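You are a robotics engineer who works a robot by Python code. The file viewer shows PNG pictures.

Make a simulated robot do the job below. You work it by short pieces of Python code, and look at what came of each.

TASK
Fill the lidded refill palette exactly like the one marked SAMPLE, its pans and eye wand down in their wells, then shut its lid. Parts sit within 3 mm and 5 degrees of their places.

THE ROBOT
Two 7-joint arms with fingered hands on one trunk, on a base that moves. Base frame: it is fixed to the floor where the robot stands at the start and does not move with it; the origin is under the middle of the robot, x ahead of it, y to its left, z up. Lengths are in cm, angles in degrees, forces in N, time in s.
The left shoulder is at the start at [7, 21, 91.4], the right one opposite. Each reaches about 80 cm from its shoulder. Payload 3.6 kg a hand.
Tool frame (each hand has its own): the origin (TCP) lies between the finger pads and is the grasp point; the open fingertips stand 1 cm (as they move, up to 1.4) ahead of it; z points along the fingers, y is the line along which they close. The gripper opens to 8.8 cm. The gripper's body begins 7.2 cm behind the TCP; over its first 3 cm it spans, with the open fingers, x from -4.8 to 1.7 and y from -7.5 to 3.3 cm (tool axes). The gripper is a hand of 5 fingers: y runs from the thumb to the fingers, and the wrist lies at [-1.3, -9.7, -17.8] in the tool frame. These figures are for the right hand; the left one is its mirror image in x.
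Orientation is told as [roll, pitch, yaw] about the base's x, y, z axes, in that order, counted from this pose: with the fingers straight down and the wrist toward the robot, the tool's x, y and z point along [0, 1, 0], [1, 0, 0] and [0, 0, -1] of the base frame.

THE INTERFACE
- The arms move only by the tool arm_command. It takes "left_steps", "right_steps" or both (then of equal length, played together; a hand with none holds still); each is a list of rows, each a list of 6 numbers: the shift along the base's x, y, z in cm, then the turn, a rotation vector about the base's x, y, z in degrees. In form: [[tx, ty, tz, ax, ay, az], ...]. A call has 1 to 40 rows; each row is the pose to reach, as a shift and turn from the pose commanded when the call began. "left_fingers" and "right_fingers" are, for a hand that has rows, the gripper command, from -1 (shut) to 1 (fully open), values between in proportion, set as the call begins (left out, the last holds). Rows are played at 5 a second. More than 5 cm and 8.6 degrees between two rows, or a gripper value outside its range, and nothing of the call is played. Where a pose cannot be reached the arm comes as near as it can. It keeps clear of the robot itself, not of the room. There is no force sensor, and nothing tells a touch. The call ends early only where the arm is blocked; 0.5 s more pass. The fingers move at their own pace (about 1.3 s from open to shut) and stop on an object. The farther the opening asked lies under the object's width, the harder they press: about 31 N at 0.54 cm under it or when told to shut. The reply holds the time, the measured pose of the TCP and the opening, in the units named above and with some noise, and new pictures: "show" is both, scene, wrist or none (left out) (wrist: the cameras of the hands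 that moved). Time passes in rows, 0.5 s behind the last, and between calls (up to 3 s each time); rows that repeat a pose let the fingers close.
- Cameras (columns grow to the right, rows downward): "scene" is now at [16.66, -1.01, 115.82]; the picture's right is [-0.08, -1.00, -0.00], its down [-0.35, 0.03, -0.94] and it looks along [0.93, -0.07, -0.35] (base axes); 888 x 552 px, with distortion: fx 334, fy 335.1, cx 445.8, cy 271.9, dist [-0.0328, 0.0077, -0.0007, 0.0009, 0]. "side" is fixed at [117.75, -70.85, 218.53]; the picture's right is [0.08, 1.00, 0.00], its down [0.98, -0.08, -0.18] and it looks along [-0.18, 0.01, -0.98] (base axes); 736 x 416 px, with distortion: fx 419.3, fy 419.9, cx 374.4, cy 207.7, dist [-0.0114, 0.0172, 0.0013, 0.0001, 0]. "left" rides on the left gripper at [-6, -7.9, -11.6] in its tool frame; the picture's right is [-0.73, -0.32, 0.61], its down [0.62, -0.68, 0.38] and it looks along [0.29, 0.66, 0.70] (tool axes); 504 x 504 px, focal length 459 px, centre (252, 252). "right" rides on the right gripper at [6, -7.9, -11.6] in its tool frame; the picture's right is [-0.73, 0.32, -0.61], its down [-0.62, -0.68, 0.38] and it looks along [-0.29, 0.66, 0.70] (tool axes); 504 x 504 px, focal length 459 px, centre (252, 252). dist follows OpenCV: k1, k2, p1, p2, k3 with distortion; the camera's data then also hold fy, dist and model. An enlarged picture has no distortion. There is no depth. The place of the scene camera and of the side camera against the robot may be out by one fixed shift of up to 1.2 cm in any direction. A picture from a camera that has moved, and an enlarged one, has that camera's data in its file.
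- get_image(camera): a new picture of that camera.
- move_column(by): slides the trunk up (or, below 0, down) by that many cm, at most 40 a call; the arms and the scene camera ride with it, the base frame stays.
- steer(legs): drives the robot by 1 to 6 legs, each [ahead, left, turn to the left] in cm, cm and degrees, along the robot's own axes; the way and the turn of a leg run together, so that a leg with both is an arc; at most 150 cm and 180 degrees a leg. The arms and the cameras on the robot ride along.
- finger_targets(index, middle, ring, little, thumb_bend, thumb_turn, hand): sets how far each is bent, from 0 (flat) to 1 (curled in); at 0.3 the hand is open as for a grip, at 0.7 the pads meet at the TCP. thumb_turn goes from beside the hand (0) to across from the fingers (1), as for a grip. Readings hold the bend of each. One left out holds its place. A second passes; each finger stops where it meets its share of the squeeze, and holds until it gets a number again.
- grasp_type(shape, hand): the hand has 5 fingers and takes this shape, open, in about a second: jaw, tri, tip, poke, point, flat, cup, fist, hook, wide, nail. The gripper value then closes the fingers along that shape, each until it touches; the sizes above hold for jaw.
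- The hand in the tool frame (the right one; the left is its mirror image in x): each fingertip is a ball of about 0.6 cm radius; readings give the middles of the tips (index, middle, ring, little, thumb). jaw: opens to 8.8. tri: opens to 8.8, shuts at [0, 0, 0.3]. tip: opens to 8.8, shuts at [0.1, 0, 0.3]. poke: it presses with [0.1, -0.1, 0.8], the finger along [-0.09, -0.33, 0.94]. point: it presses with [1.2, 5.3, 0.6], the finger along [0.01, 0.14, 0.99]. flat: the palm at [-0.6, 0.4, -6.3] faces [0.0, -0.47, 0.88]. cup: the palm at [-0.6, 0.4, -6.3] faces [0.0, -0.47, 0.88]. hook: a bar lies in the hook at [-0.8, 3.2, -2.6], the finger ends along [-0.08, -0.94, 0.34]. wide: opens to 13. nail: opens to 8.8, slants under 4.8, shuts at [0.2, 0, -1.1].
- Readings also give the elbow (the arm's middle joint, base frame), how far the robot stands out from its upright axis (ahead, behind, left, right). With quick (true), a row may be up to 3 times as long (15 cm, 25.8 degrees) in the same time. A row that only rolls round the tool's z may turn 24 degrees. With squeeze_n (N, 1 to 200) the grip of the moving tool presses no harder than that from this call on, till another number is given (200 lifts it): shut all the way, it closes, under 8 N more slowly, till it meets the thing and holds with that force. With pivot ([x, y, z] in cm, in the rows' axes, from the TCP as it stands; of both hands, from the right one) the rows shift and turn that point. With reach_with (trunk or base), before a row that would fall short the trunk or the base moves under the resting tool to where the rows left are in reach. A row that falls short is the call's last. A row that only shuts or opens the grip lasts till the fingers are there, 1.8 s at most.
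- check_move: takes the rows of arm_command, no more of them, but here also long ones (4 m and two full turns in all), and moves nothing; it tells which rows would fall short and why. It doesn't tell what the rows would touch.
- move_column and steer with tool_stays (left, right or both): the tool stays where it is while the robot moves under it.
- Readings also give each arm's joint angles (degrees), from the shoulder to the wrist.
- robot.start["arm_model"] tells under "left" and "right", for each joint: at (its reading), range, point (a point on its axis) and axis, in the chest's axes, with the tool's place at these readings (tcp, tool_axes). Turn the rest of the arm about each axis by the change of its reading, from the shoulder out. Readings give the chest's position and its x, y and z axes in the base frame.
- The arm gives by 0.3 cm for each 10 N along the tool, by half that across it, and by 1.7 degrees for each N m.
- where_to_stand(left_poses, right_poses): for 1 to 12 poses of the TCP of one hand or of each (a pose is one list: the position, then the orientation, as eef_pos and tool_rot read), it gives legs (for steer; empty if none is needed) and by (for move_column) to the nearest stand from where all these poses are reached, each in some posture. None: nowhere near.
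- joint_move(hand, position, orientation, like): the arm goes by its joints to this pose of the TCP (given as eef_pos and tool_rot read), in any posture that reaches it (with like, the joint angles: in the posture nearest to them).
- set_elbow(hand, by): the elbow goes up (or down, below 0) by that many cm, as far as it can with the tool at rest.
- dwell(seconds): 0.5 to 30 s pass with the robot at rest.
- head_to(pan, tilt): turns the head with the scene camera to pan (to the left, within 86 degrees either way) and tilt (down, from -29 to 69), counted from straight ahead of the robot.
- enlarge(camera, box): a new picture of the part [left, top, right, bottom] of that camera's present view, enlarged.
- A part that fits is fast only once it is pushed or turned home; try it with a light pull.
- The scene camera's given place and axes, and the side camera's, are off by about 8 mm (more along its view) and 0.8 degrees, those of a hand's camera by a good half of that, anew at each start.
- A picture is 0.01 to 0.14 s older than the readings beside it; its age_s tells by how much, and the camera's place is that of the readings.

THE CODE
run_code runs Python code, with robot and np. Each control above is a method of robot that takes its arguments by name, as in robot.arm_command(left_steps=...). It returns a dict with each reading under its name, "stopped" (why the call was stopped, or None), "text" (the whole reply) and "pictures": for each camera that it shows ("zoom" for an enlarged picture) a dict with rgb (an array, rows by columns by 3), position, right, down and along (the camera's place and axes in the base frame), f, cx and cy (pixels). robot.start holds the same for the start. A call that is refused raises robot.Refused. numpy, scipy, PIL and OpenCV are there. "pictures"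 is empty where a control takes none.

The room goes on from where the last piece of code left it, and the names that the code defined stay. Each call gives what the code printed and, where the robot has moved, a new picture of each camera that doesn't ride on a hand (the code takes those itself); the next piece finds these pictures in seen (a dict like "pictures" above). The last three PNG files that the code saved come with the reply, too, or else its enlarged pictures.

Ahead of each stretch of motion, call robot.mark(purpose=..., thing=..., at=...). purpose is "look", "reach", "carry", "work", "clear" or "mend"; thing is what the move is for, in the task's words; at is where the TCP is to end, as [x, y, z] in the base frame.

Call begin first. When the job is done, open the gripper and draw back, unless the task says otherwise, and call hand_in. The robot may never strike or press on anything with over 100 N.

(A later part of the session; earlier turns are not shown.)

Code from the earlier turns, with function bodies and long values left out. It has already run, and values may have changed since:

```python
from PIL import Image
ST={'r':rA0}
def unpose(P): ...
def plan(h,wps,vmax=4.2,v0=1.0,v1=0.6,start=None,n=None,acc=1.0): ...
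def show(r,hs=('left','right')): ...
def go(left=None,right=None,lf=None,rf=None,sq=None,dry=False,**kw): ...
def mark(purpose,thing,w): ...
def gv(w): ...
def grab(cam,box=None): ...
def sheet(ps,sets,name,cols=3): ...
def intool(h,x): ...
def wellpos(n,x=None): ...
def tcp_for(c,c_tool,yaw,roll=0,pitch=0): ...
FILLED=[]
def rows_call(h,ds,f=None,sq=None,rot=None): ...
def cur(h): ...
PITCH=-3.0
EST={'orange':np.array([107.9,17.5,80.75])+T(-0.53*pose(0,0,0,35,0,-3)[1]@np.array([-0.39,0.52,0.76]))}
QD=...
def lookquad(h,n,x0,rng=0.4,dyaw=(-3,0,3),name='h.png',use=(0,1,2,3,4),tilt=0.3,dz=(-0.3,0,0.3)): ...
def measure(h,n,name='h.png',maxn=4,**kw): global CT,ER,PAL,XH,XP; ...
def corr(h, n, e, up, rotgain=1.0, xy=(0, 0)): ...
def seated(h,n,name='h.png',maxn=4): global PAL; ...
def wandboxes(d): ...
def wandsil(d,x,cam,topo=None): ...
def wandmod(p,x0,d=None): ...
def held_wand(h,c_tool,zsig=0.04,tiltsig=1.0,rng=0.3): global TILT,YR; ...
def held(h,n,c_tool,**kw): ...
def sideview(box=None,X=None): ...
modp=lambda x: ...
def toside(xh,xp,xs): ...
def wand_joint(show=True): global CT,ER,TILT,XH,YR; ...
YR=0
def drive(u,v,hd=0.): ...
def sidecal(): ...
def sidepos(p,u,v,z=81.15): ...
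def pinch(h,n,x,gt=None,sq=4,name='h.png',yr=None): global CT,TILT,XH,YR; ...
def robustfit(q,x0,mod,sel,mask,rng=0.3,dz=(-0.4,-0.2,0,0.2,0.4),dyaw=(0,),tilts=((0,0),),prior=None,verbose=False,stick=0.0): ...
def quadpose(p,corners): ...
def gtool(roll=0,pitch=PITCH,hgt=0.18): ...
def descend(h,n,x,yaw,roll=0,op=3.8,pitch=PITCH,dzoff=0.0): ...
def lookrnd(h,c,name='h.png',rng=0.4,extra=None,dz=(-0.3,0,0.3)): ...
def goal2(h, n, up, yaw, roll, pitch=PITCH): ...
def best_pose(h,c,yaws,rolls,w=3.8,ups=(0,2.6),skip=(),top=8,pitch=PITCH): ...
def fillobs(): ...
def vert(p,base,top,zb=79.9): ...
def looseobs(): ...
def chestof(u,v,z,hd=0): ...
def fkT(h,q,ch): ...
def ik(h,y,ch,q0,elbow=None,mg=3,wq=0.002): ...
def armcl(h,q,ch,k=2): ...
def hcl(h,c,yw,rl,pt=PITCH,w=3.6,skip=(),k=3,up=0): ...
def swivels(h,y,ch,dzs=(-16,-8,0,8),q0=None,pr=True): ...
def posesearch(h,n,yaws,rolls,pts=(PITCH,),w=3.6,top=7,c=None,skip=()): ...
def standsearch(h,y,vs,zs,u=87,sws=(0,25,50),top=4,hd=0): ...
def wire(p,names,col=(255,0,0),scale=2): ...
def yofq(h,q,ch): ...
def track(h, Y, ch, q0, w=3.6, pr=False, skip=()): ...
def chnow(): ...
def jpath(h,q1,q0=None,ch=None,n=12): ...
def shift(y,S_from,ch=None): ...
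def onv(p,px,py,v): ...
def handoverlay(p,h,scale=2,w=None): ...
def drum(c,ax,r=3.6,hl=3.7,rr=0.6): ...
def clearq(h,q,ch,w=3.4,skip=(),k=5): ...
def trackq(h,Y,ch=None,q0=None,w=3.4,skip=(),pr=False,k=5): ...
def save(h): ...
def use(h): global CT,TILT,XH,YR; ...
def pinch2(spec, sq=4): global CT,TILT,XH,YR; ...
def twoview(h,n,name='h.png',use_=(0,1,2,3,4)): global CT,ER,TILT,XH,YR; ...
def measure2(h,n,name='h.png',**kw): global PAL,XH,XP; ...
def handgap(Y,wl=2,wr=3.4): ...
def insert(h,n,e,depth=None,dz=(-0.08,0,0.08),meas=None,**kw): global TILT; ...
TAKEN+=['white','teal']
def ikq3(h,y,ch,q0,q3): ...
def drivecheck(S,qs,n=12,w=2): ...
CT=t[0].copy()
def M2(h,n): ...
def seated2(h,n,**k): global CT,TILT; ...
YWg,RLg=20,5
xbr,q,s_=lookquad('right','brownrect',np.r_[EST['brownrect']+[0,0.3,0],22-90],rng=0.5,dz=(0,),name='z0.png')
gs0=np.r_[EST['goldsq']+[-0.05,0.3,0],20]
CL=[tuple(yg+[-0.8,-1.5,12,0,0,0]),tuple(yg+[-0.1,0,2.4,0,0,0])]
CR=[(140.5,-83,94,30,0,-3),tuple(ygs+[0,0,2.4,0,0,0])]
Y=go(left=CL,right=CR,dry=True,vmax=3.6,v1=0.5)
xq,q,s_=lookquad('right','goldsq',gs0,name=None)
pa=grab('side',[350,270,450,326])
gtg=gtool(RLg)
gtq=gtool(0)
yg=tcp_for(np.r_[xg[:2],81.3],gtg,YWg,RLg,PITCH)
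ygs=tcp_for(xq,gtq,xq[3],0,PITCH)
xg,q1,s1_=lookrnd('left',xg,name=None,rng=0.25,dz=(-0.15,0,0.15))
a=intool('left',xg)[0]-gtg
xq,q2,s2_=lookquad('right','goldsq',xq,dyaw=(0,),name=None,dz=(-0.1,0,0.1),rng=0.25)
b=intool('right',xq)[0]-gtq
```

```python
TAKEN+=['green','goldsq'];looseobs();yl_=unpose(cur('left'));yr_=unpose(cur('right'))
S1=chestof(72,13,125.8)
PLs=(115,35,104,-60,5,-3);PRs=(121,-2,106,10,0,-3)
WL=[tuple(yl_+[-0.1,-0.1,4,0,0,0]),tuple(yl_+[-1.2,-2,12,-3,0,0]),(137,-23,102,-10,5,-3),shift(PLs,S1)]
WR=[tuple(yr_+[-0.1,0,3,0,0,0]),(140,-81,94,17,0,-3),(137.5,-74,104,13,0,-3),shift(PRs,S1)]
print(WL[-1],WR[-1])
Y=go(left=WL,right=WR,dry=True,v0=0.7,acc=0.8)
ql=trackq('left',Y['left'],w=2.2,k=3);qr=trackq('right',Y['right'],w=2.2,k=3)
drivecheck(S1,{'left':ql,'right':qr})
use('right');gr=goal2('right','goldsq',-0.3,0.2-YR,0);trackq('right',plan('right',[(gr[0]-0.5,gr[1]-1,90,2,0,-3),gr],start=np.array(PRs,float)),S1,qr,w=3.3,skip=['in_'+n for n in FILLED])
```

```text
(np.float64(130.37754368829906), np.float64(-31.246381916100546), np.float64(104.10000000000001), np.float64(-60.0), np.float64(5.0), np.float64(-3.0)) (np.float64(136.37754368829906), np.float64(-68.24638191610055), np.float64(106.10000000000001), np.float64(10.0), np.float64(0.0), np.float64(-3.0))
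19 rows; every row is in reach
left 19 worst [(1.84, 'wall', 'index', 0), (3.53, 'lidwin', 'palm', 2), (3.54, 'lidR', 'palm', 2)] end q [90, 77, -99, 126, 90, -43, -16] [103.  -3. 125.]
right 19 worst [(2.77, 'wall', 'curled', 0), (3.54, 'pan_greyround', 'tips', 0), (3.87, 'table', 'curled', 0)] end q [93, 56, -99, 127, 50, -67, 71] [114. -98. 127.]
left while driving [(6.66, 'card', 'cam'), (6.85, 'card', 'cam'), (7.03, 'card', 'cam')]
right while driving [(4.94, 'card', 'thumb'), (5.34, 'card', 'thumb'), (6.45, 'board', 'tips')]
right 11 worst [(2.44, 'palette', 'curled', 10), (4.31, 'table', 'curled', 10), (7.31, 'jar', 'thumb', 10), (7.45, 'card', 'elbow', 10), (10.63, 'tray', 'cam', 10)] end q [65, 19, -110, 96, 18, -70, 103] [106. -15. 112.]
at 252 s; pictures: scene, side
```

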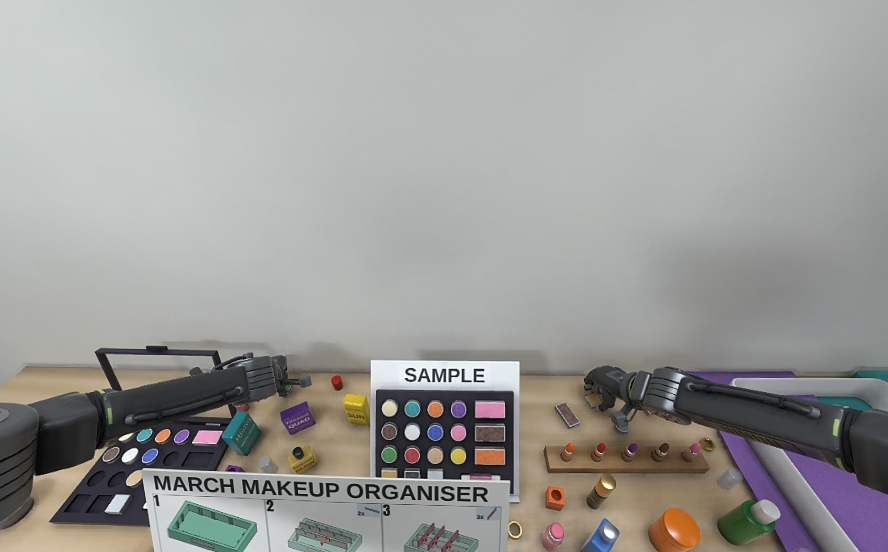

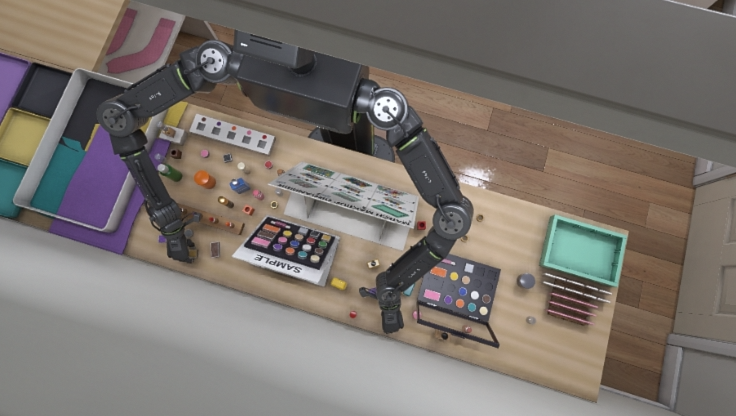

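```python
mark('carry','gold square pan (right hand) and green round pan (left hand)',wellpos('goldsq')+[0,0,2])
r=go(left=WL,right=WR,v0=0.7,acc=0.8)
assert min(r['left_width'],r['right_width'])>1.4
r=drive(72,13);show(r)
use('right');XH,t,q2,s2_=held('right','goldsq',CT,dz=(-0.1,0,0.1));CT=t[0].copy()
gr=goal2('right','goldsq',0.9,0.2-YR,0)
WRp=[(gr[0],gr[1]-2,93,gr[3]+2,0,-3),(gr[0],gr[1]-0.1,gr[2]+2,gr[3],0,-3),gr]
Y=go(right=WRp,dry=True);trackq('right',Y['right'],w=2.2)
sheet([grab('left'),grab('right'),q2],[[],[],s2_],'h.png')
```

```text
left [130.45 -31.5  104.22 -60.11   5.13  -2.96] w 2.24 elbow [103.44  -2.93 125.74] q [91.8, 77.3, -100.6, 126.3, 89.7, -42.6, -15.3]
right [136.29 -68.16 106.13   9.78   0.3   -2.95] w 2.3 elbow [114.1  -98.02 126.34] q [93.4, 56.5, -98.2, 128.1, 50.4, -68.2, 71.8]
t 257.2 chest [ 87.57 -53.24 125.67] stopped None
leg [-14.98, 66.32, -0.59] base [71.52 12.92  0.  ] 0.22 t 261.2 None
left [114.71  34.48 104.06 -60.5    5.2   -2.81] w 2.22 elbow [ 87.97  63.65 125.21] q [91.9, 77.3, -100.6, 126.5, 89.6, -42.6, -15.2]
right [120.39  -2.43 106.2    9.42   0.25  -2.81] w 2.27 elbow [ 98.1  -31.74 126.65] q [93.4, 56.5, -98.2, 128.1, 50.4, -68.2, 71.8]
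t 261.2 chest [ 71.77  12.92 125.52] stopped None
held [120.47  -2.37 105.85   8.86   0.99   0.28] (113, 102, 0.28) tool [0.04 0.07 0.35] yaw in hand -0.56
11 rows; every row is in reach
right 11 worst [(3.68, 'palette', 'curled', 10), (4.59, 'in_brown', 'tips', 10), (5.55, 'table', 'curled', 10), (5.68, 'in_silversq', 'curled', 10), (5.69, 'in_white', 'curled', 10)] end q [66, 20, -108, 97, 20, -71, 101] [106. -16. 113.]
at 261 s; pictures: scene, side, h.png
```

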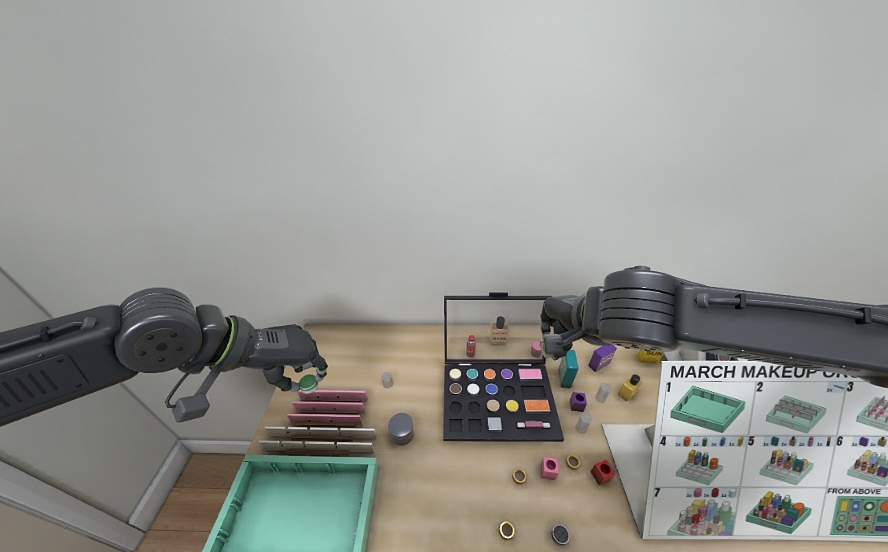

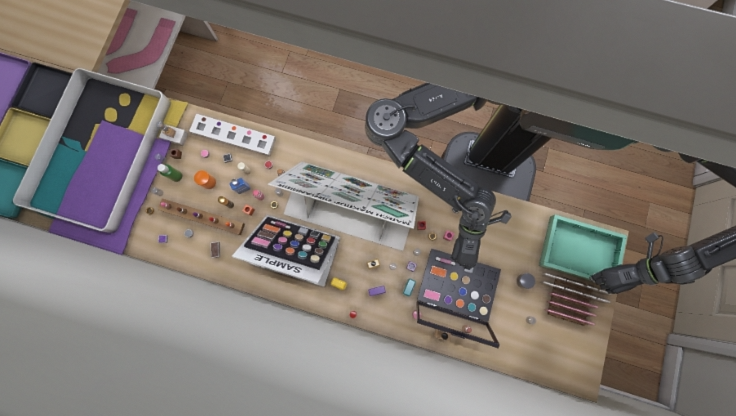

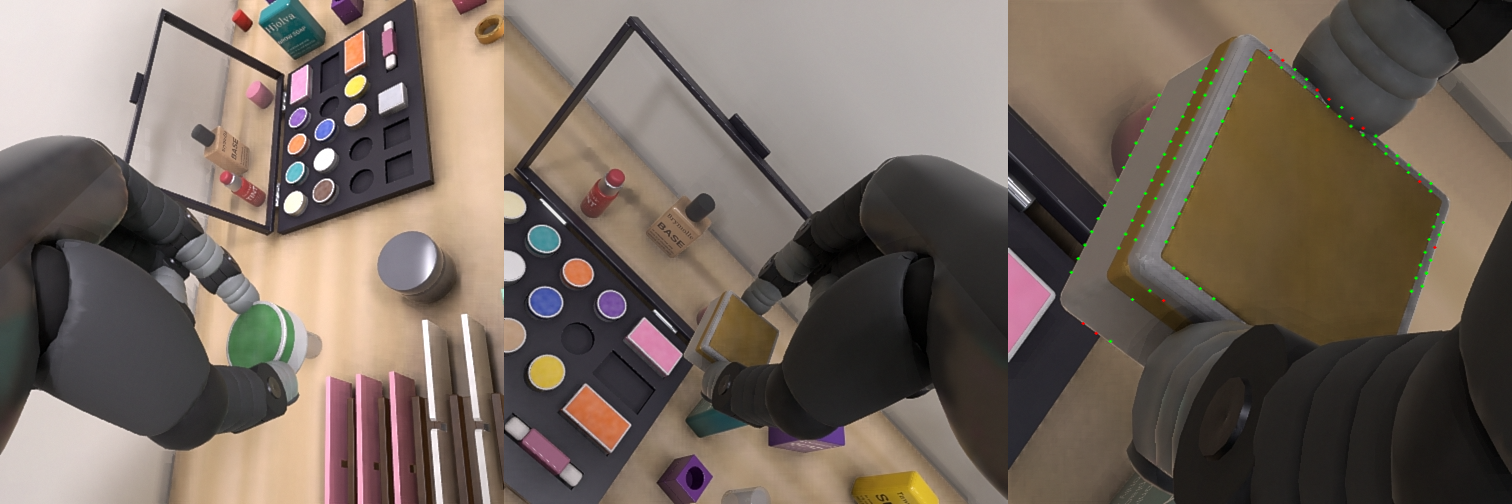

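```python
mark('carry','gold square pan',gr)
go(right=WRp)
e=measure('right','goldsq',dz=(-0.1,0,0.1),name='z0.png');e2=twoview('right','goldsq')
```

```text
right [120.22  12.28  83.53   0.57  -0.14  -3.09] w 2.3 elbow [106.87 -14.54 115.36] q [73.2, 16.7, -117.3, 97.9, 23.4, -69.4, 109.4]
t 264.5 chest [ 71.76  13.23 125.42] stopped None
held [120.28  12.34  83.21   0.04   0.78  -0.16] (111, 103, 0.29) tool [0.06 0.05 0.32] yaw in hand -0.53
palette [126.37   6.28  80.99   0.27   0.07  -0.05] (188, 174, 0.2)
foot minus well [-0.199, 0.249, 0.917] turn [ 0.71 -0.12 -0.23]
other cam palette [126.34   6.24  81.01   0.18  -0.01  -0.15] (187, 184, 0.15)
two views: score 127 tool [0.06 0.05 0.32] foot minus well [-0.195, 0.244, 0.913] turn [ 0.58 -0.05 -0.28]
at 264 s; pictures: scene, side, z0.png, h.png
```

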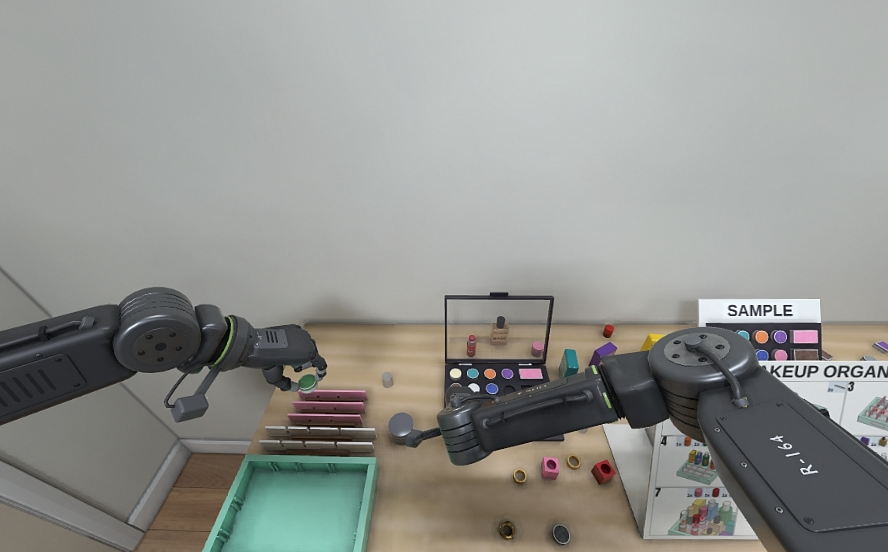

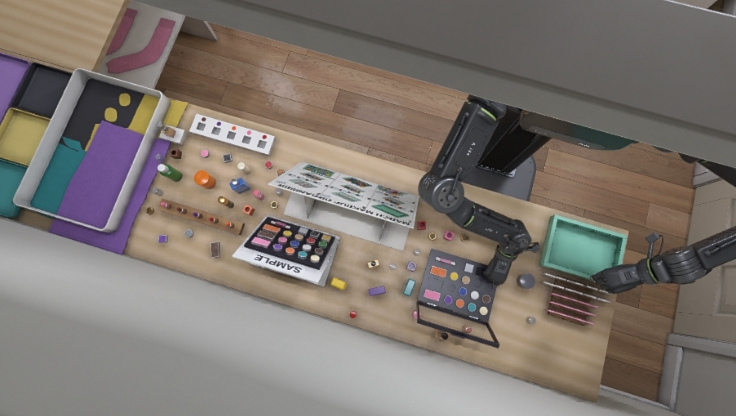

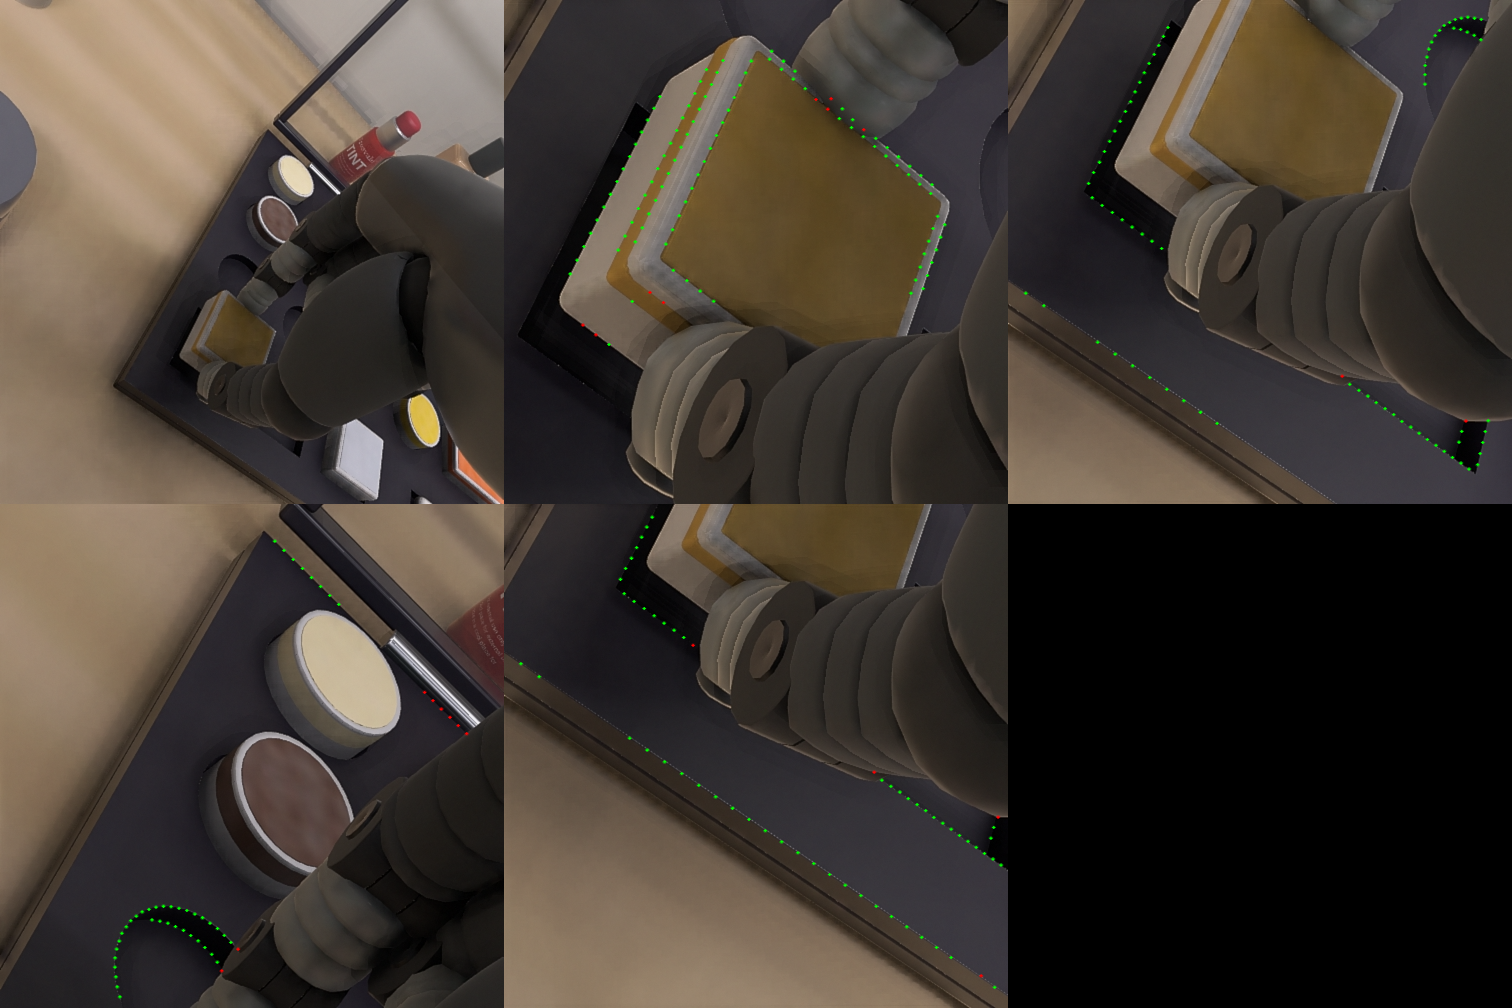

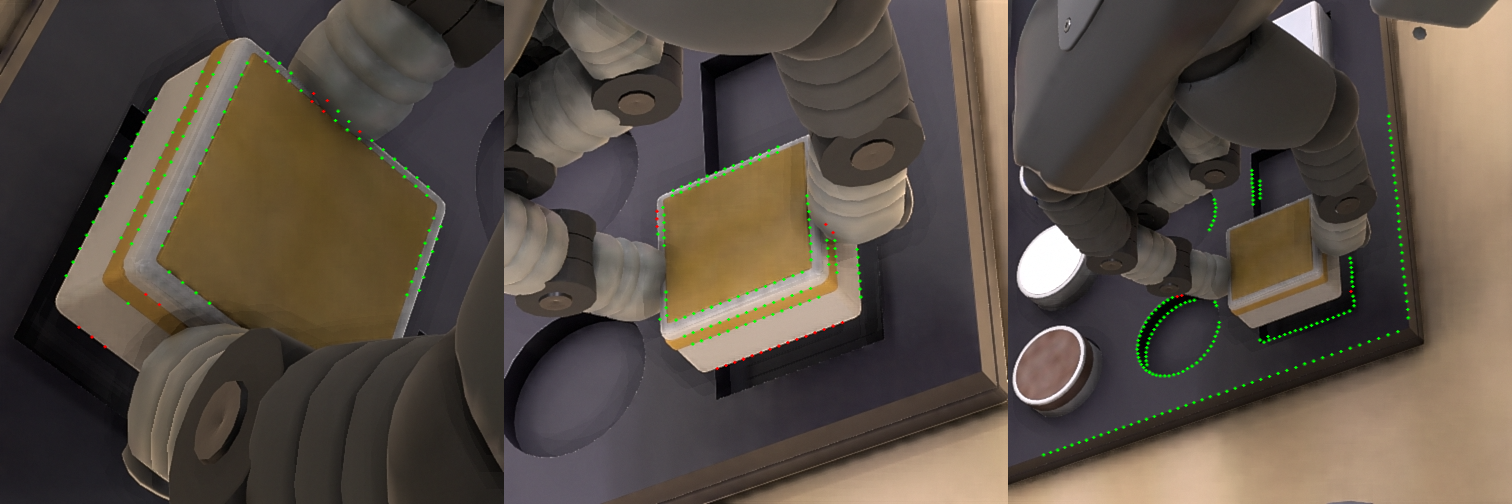

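```python
e=insert('right','goldsq',e2,meas=M2('right','goldsq'),depth=0.36)
```

```text
t 265.3 right [120.29  12.07  82.75   0.64  -0.13  -2.97] moved [ 0.07 -0.21 -0.78] asked [ 0.2  -0.24 -0.78] w 2.3
palette [126.17   6.42  80.94   0.32   0.05   0.01] (186, 178, 0.23)
other cam palette [126.34   6.25  81.01   0.18   0.01  -0.15] (150, 147, 0.17)
two views: score 140 tool [0.05 0.05 0.32] foot minus well [0.073, -0.103, 0.184] turn [ 0.6  -0.04 -0.24]
t 266.3 right [120.3   12.13  82.76   0.54  -0.13  -3.02] moved [0.01 0.06 0.01] asked [-0.06  0.09 -0.06] w 2.29
palette [126.27   6.39  80.98   0.23   0.05  -0.01] (178, 167, 0.23)
other cam palette [126.36   6.24  81.     0.21   0.02  -0.15] (148, 145, 0.17)
two views: score 139 tool [0.03 0.06 0.33] foot minus well [-0.014, -0.053, 0.15] turn [ 0.31 -0.09  0.75]
t 267.3 right [120.34  12.16  82.27   0.53  -0.1   -3.06] moved [ 0.04  0.03 -0.49] asked [ 0.01  0.04 -0.51] w 2.3
palette [126.28   6.4   80.9    0.2    0.11  -0.03] (100, 85, 0.18)
other cam palette [126.35   6.24  80.99   0.18  -0.01  -0.13] (142, 140, 0.17)
two views: score 53 tool [0.1  0.   0.21] foot minus well [-0.068, -0.04, -0.15] turn [-3.19  0.57  0.6 ]
at 267 s; pictures: scene, side, z0.png, h.png
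```

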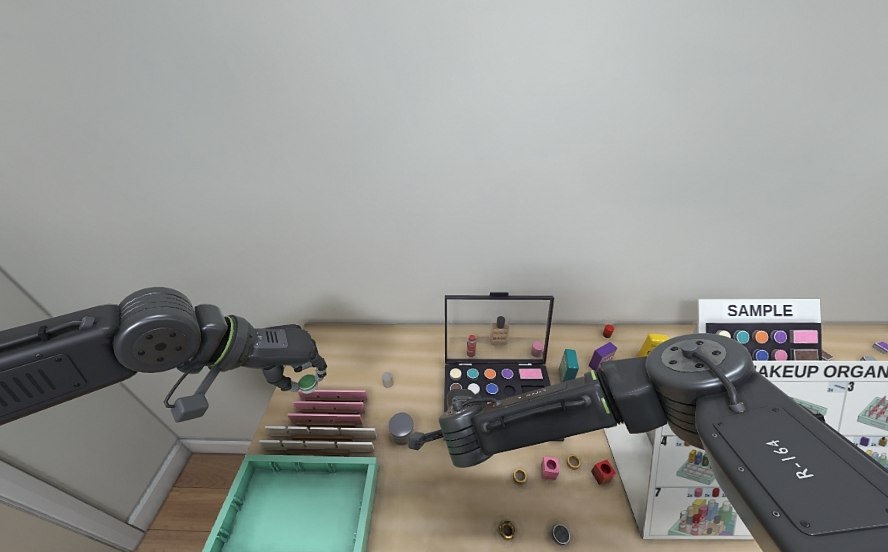

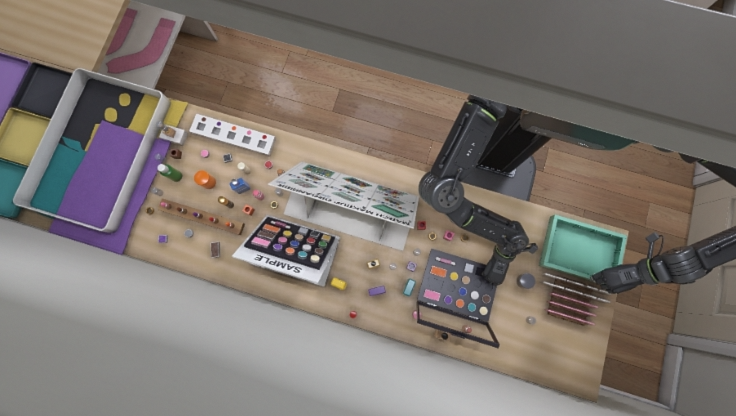

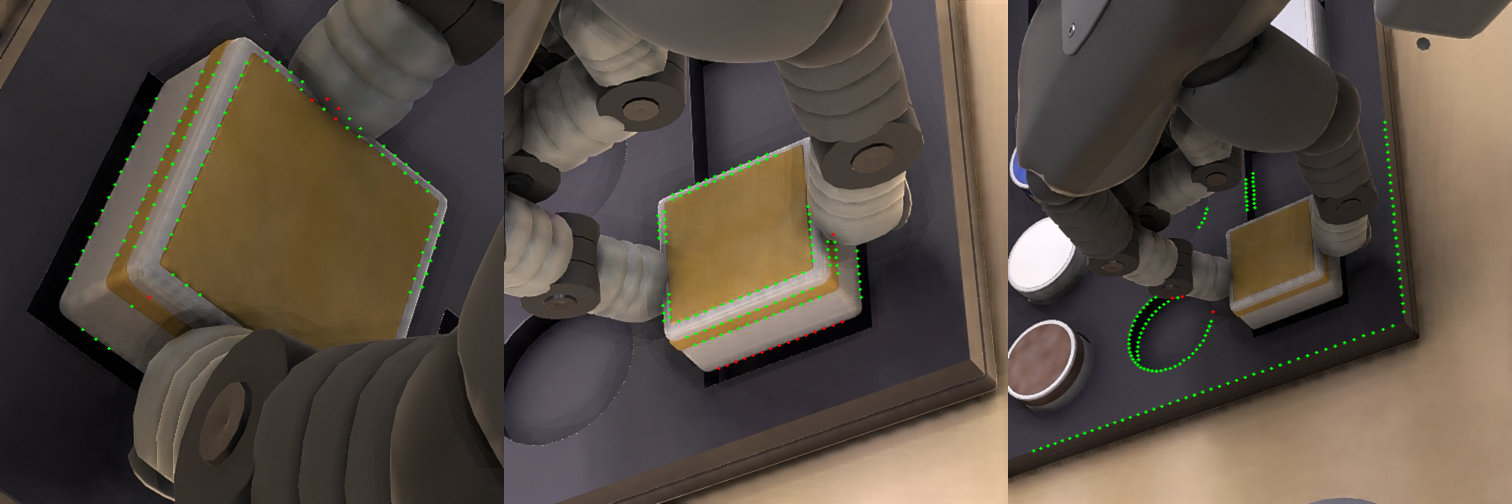

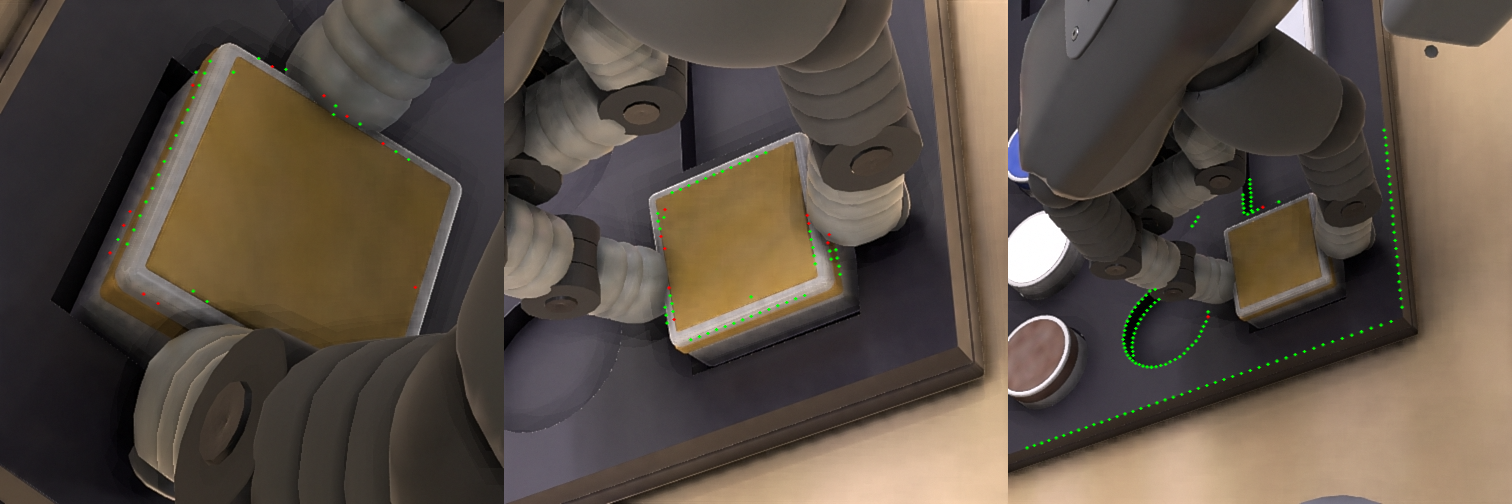

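```python
CT=np.array([0.05,0.05,0.27]);TILT=np.zeros(2)
e=measure('right','goldsq',dz=(-0.1,0,0.1),tilts=((-4,0),(-7,0),(-10,0)),use=(0,1,2,3),name='z0.png');e2=twoview('right','goldsq',use_=(0,1,2,3))
```

```text
held [120.45  12.2   81.95   1.27 -10.31  -0.1 ] (84, 80, 0.09) tool [0.04 0.09 0.33] yaw in hand 0.74
palette [126.28   6.4   80.9    0.16   0.08  -0.01] (168, 134, 0.2)
foot minus well [0.05, -0.264, -0.241] turn [-10.33  -0.29   1.12]
other cam palette [126.36   6.23  80.98   0.19  -0.02  -0.15] (138, 135, 0.16)
two views: score 126 tool [0.06 0.07 0.28] foot minus well [0.012, -0.249, -0.195] turn [-10.46   0.11   0.92]
at 267 s; pictures: z0.png, h.png
```

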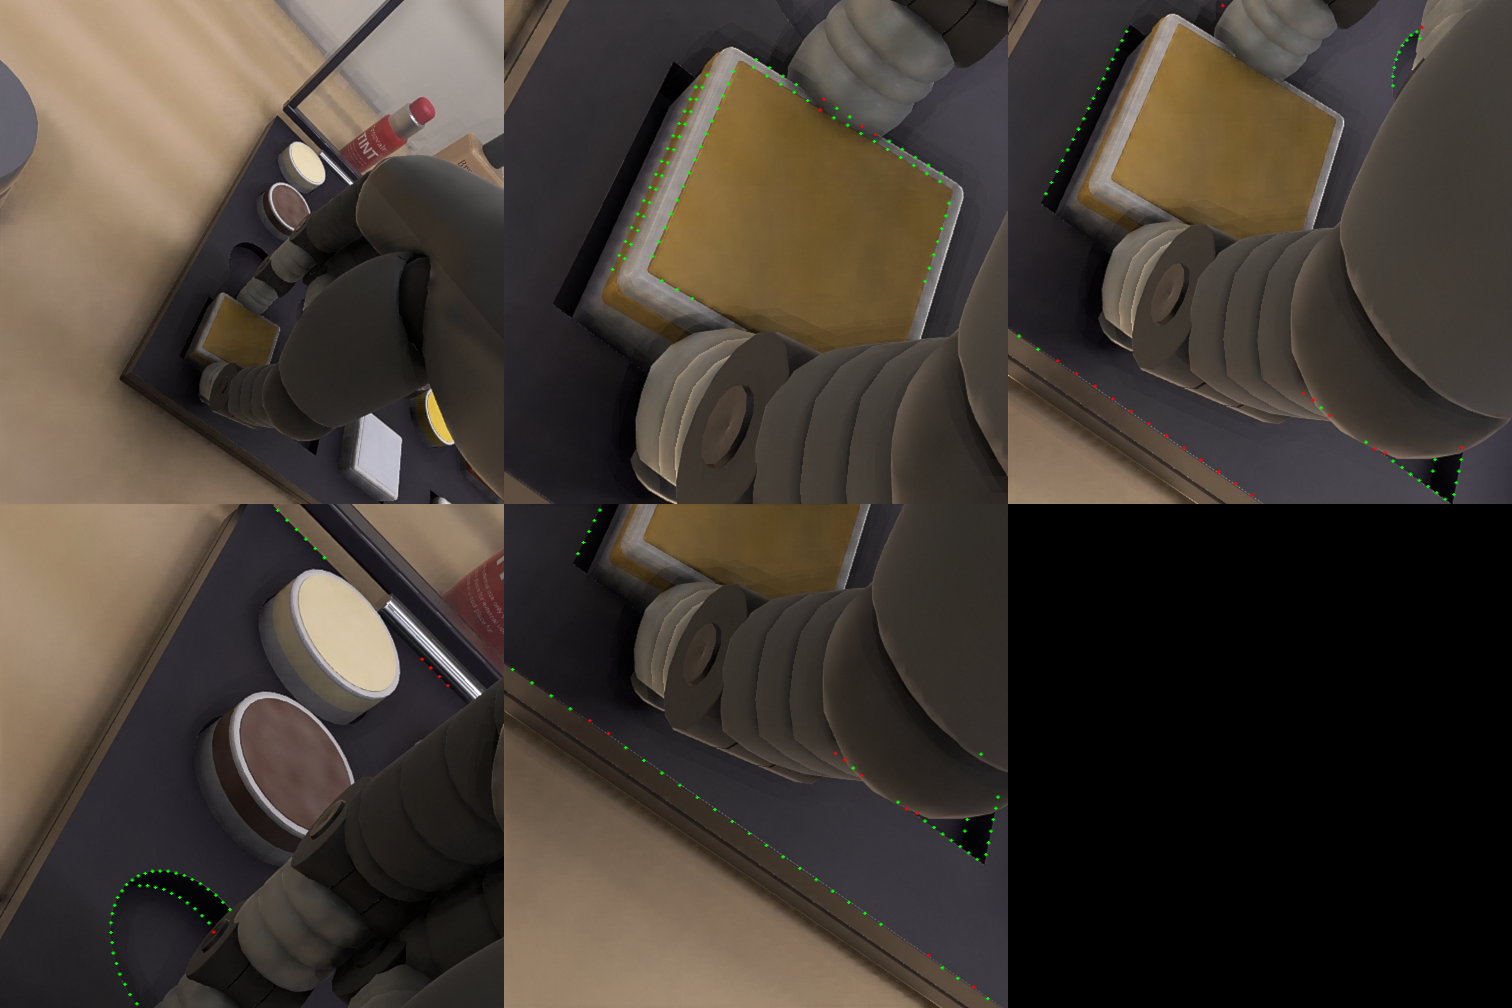

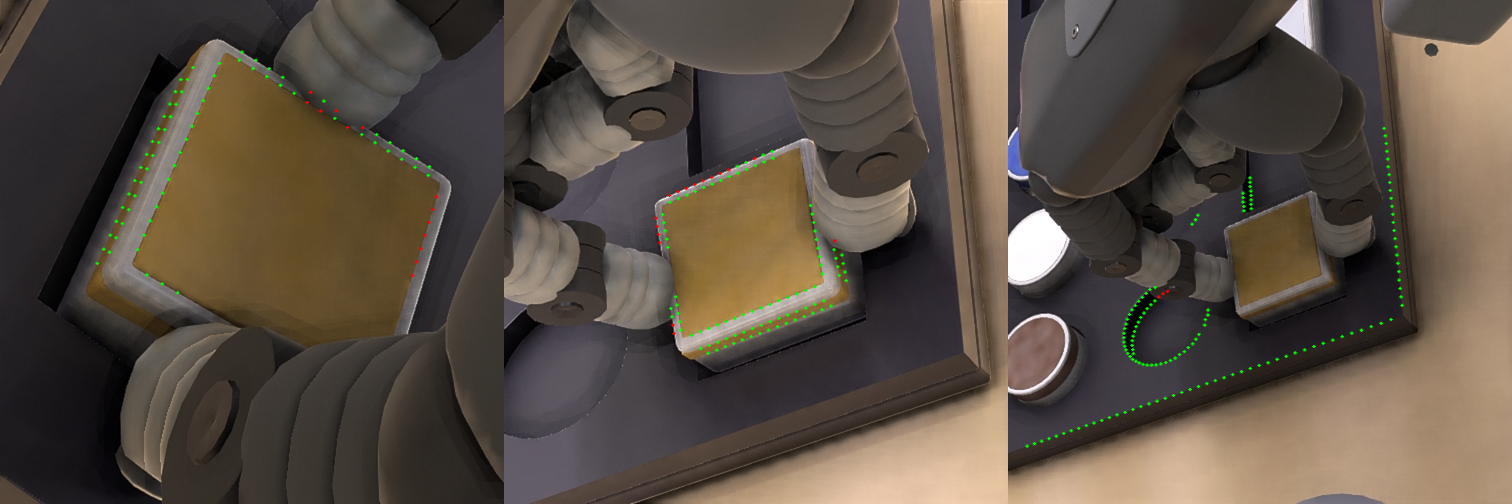

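```python
mark('mend','gold square pan',unpose(cur('right')))
d,rot=corr('right','goldsq',e2,0.1,1.0,xy=(0,0.01));print(d,rot)
rows_call('right',[np.r_[d*0.3+[0,0,0.15],rot*0.3],np.r_[d*0.7+[0,0,0.08],rot*0.7],np.r_[d,rot]]);TILT=np.zeros(2);YR=YR-0.0
e=measure('right','goldsq',dz=(-0.1,0,0.1),name='z0.png');e2=twoview('right','goldsq')
print(clearq('right',np.array(ST['r']['right_joint angles']),chnow(),2.3))
```

```text
[-0.01 -0.02  0.3 ] [10.46 -0.08 -0.92]
t 268.5 right [120.26  12.08  82.55  -0.57  10.26  -2.99] moved [-0.08 -0.08  0.28] asked [-0.01 -0.02  0.3  10.46 -0.08 -0.92] w 2.3
held [120.33  12.26  82.34   0.3    2.22   0.55] (89, 77, 0.23) tool [0.14 0.05 0.24] yaw in hand 0.86
palette [126.22   6.45  80.96   0.25   0.11  -0.08] (133, 116, 0.25)
foot minus well [-0.025, 0.035, 0.081] turn [2.11 0.63 0.06]
other cam palette [126.34   6.25  80.99   0.18   0.02  -0.14] (168, 168, 0.15)
two views: score 83 tool [ 0.17 -0.02  0.16] foot minus well [-0.097, 0.108, 0.162] turn [ 4.65  0.49 -0.55]
[(2.6, 'palette', 'curled'), (4.06, 'in_silversq', 'curled'), (4.34, 'in_brown', 'tips'), (4.47, 'in_tan', 'curled'), (4.47, 'table', 'curled')]
at 268 s; pictures: scene, side, z0.png, h.png
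```

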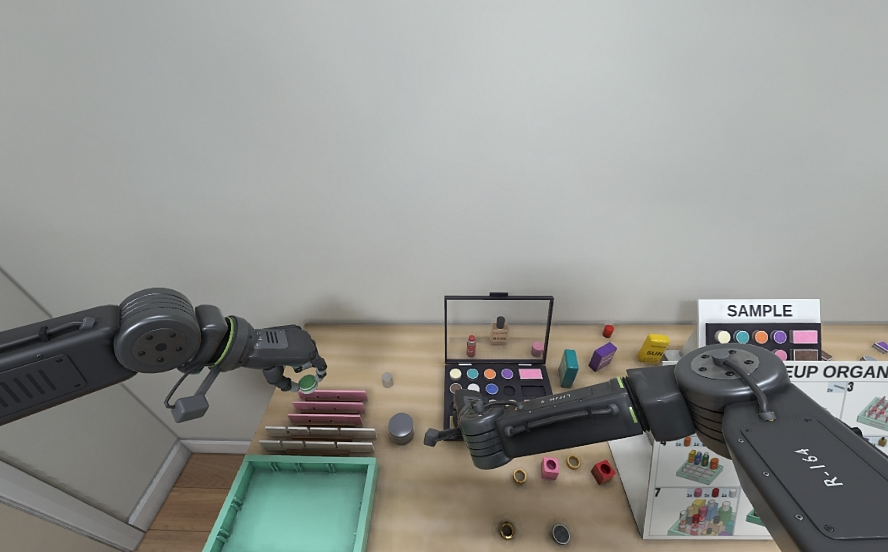

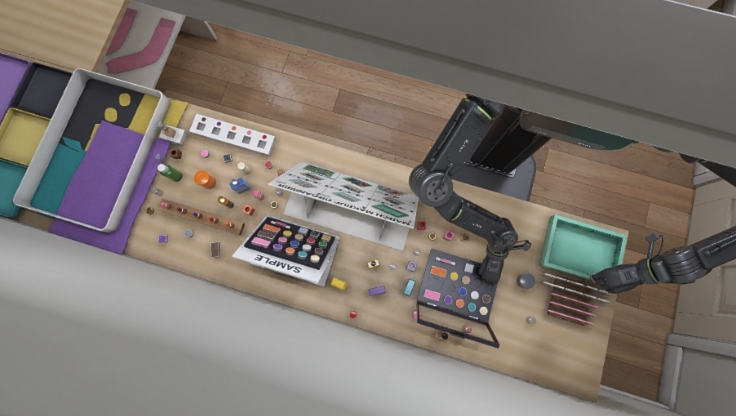

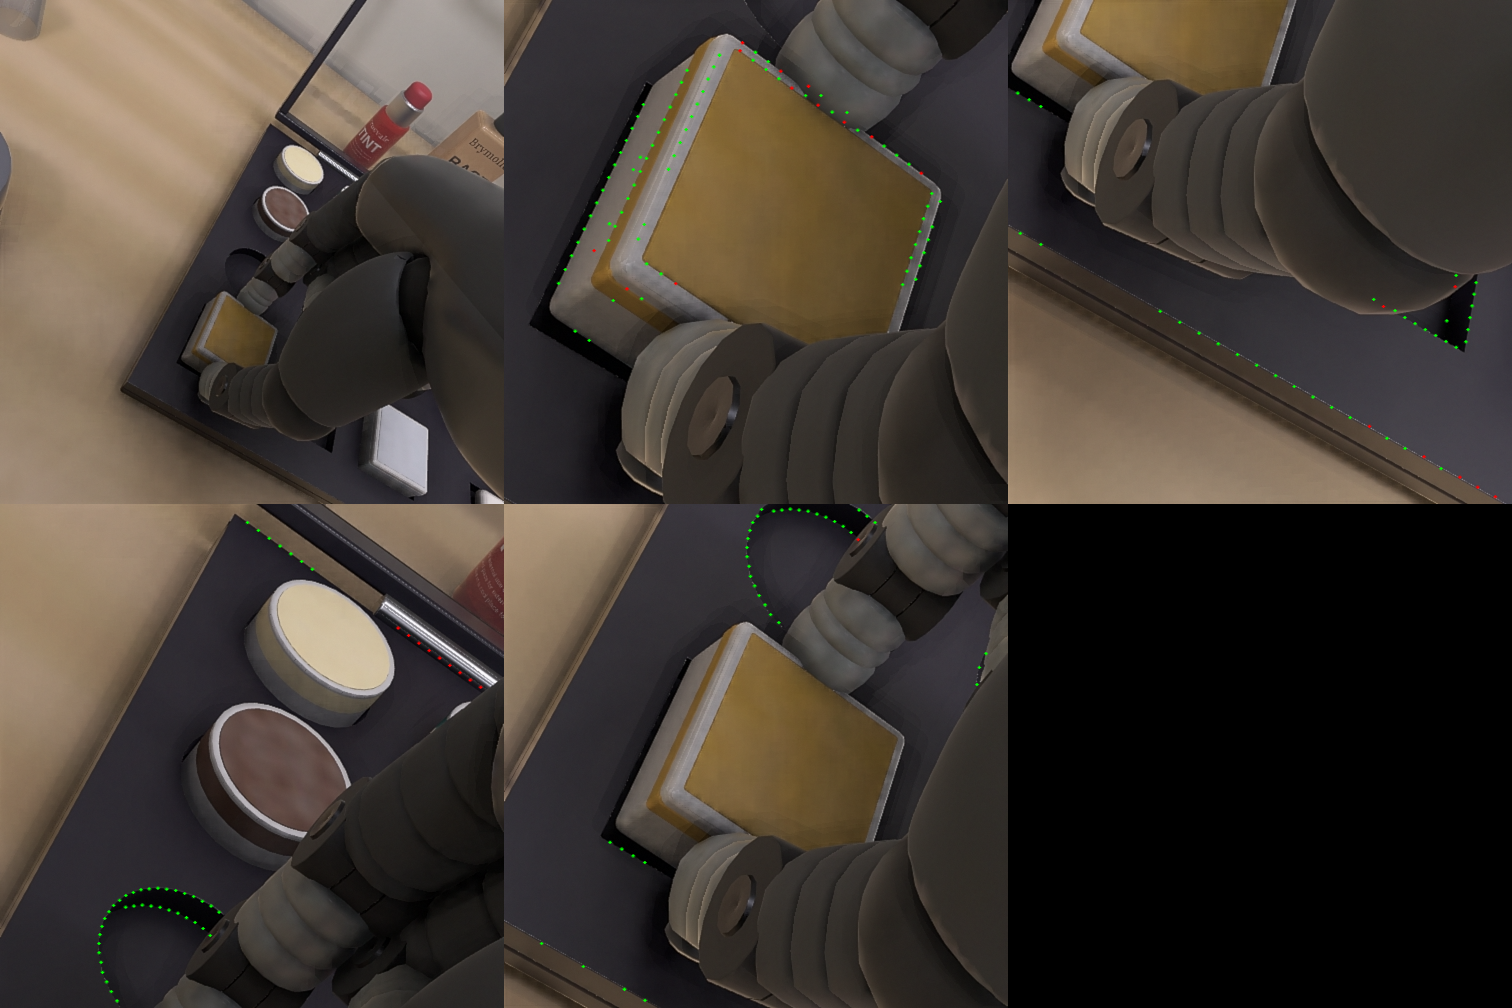

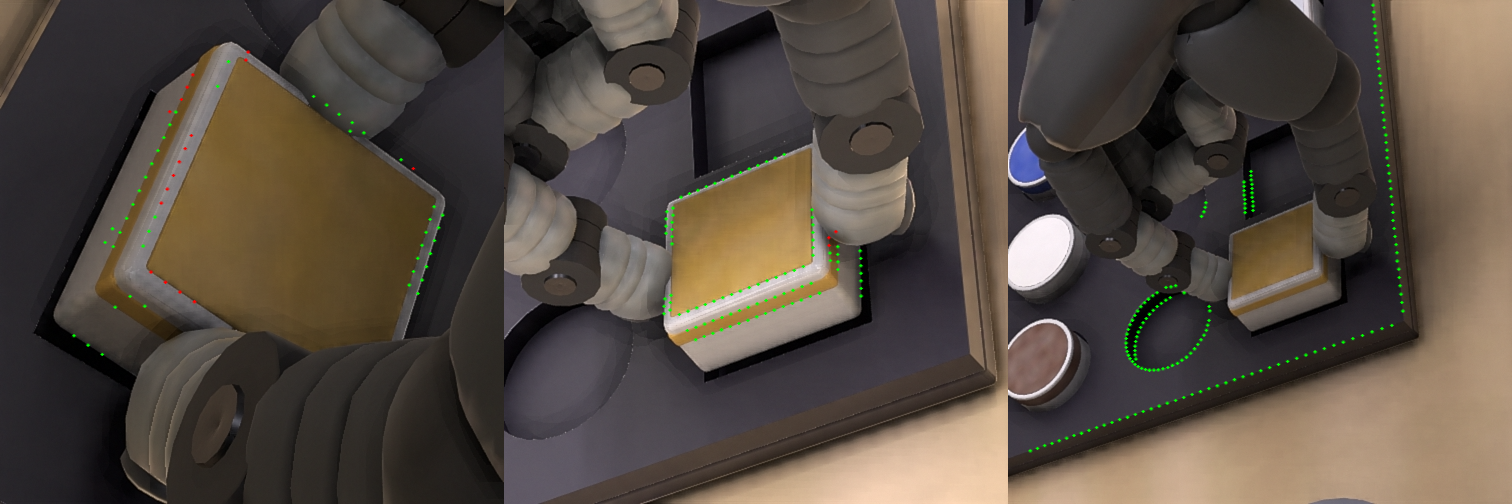

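```python
CT=np.array([0.06,0.06,0.28]);TILT=np.zeros(2);YR=0.6
e=measure('right','goldsq',dz=(-0.1,0,0.1),tilts=((0,0),(2,0),(4,0),(6,0),(8,0)),name='z0.png',verbose=True);e2=twoview('right','goldsq')
```

```text
[120.22  12.24  82.55  -0.72   1.8    4.82] (58, 50, 0.25) 29.53750450660742
[120.31  12.3   82.4    0.21   0.35   1.1 ] (69, 54, 0.24) 37.471575873934086
[120.31  12.3   82.4    0.27   0.43   1.05] (72, 52, 0.27) 36.26808873928958
[120.33  12.46  82.35   0.17   1.4    1.61] (74, 49, 0.59) 25.15776643006349
[120.33  12.26  82.34   0.16   2.18   1.07] (86, 74, 0.22) 50.313939603959284
[120.33  12.26  82.34   0.15   2.18   1.11] (87, 75, 0.21) 51.40147469866207
[120.33  12.26  82.34   0.15   2.18   1.09] (87, 74, 0.21) 50.46225340451018
[120.32  12.47  82.33   0.27   4.44   0.25] (65, 60, 0.2) 37.713994946515264
[120.33  12.22  82.3    0.31   3.88   0.15] (67, 62, 0.19) 37.83023909028898
[120.31  12.23  82.31  -0.05   3.87   1.46] (65, 56, 0.26) 35.3888945602955
[120.34  12.17  82.25   0.46   6.85  -0.05] (109, 108, 0.21) 64.72710456023214
[120.34  12.17  82.25   0.46   6.85  -0.05] (109, 107, 0.21) 64.71408795849479
[120.34  12.17  82.25   0.46   6.85  -0.05] (109, 107, 0.22) 64.7191624813
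[120.34  12.17  82.25   0.46   6.85  -0.05] (109, 107, 0.22) 64.72490397961819
[120.34  12.17  82.25   0.46   6.85  -0.05] (109, 108, 0.21) 64.72461372093788
[120.34  12.17  82.25   0.46   6.85  -0.05] (109, 108, 0.21) 64.71651107844815
held [120.35  12.17  82.24   0.47   6.87  -0.14] (108, 107, 0.2) tool [0.03 0.06 0.32] yaw in hand 1.04
palette [126.22   6.45  80.96   0.25   0.11  -0.08] (133, 113, 0.27)
foot minus well [0.006, 0.053, -0.012] turn [ 6.75 -0.04  0.21]
other cam palette [126.34   6.26  81.     0.16   0.01  -0.12] (175, 174, 0.16)
two views: score 149 tool [0.04 0.05 0.31] foot minus well [-0.006, 0.055, 0.004] turn [ 6.63 -0.16  0.23]
at 268 s; pictures: z0.png, h.png
```

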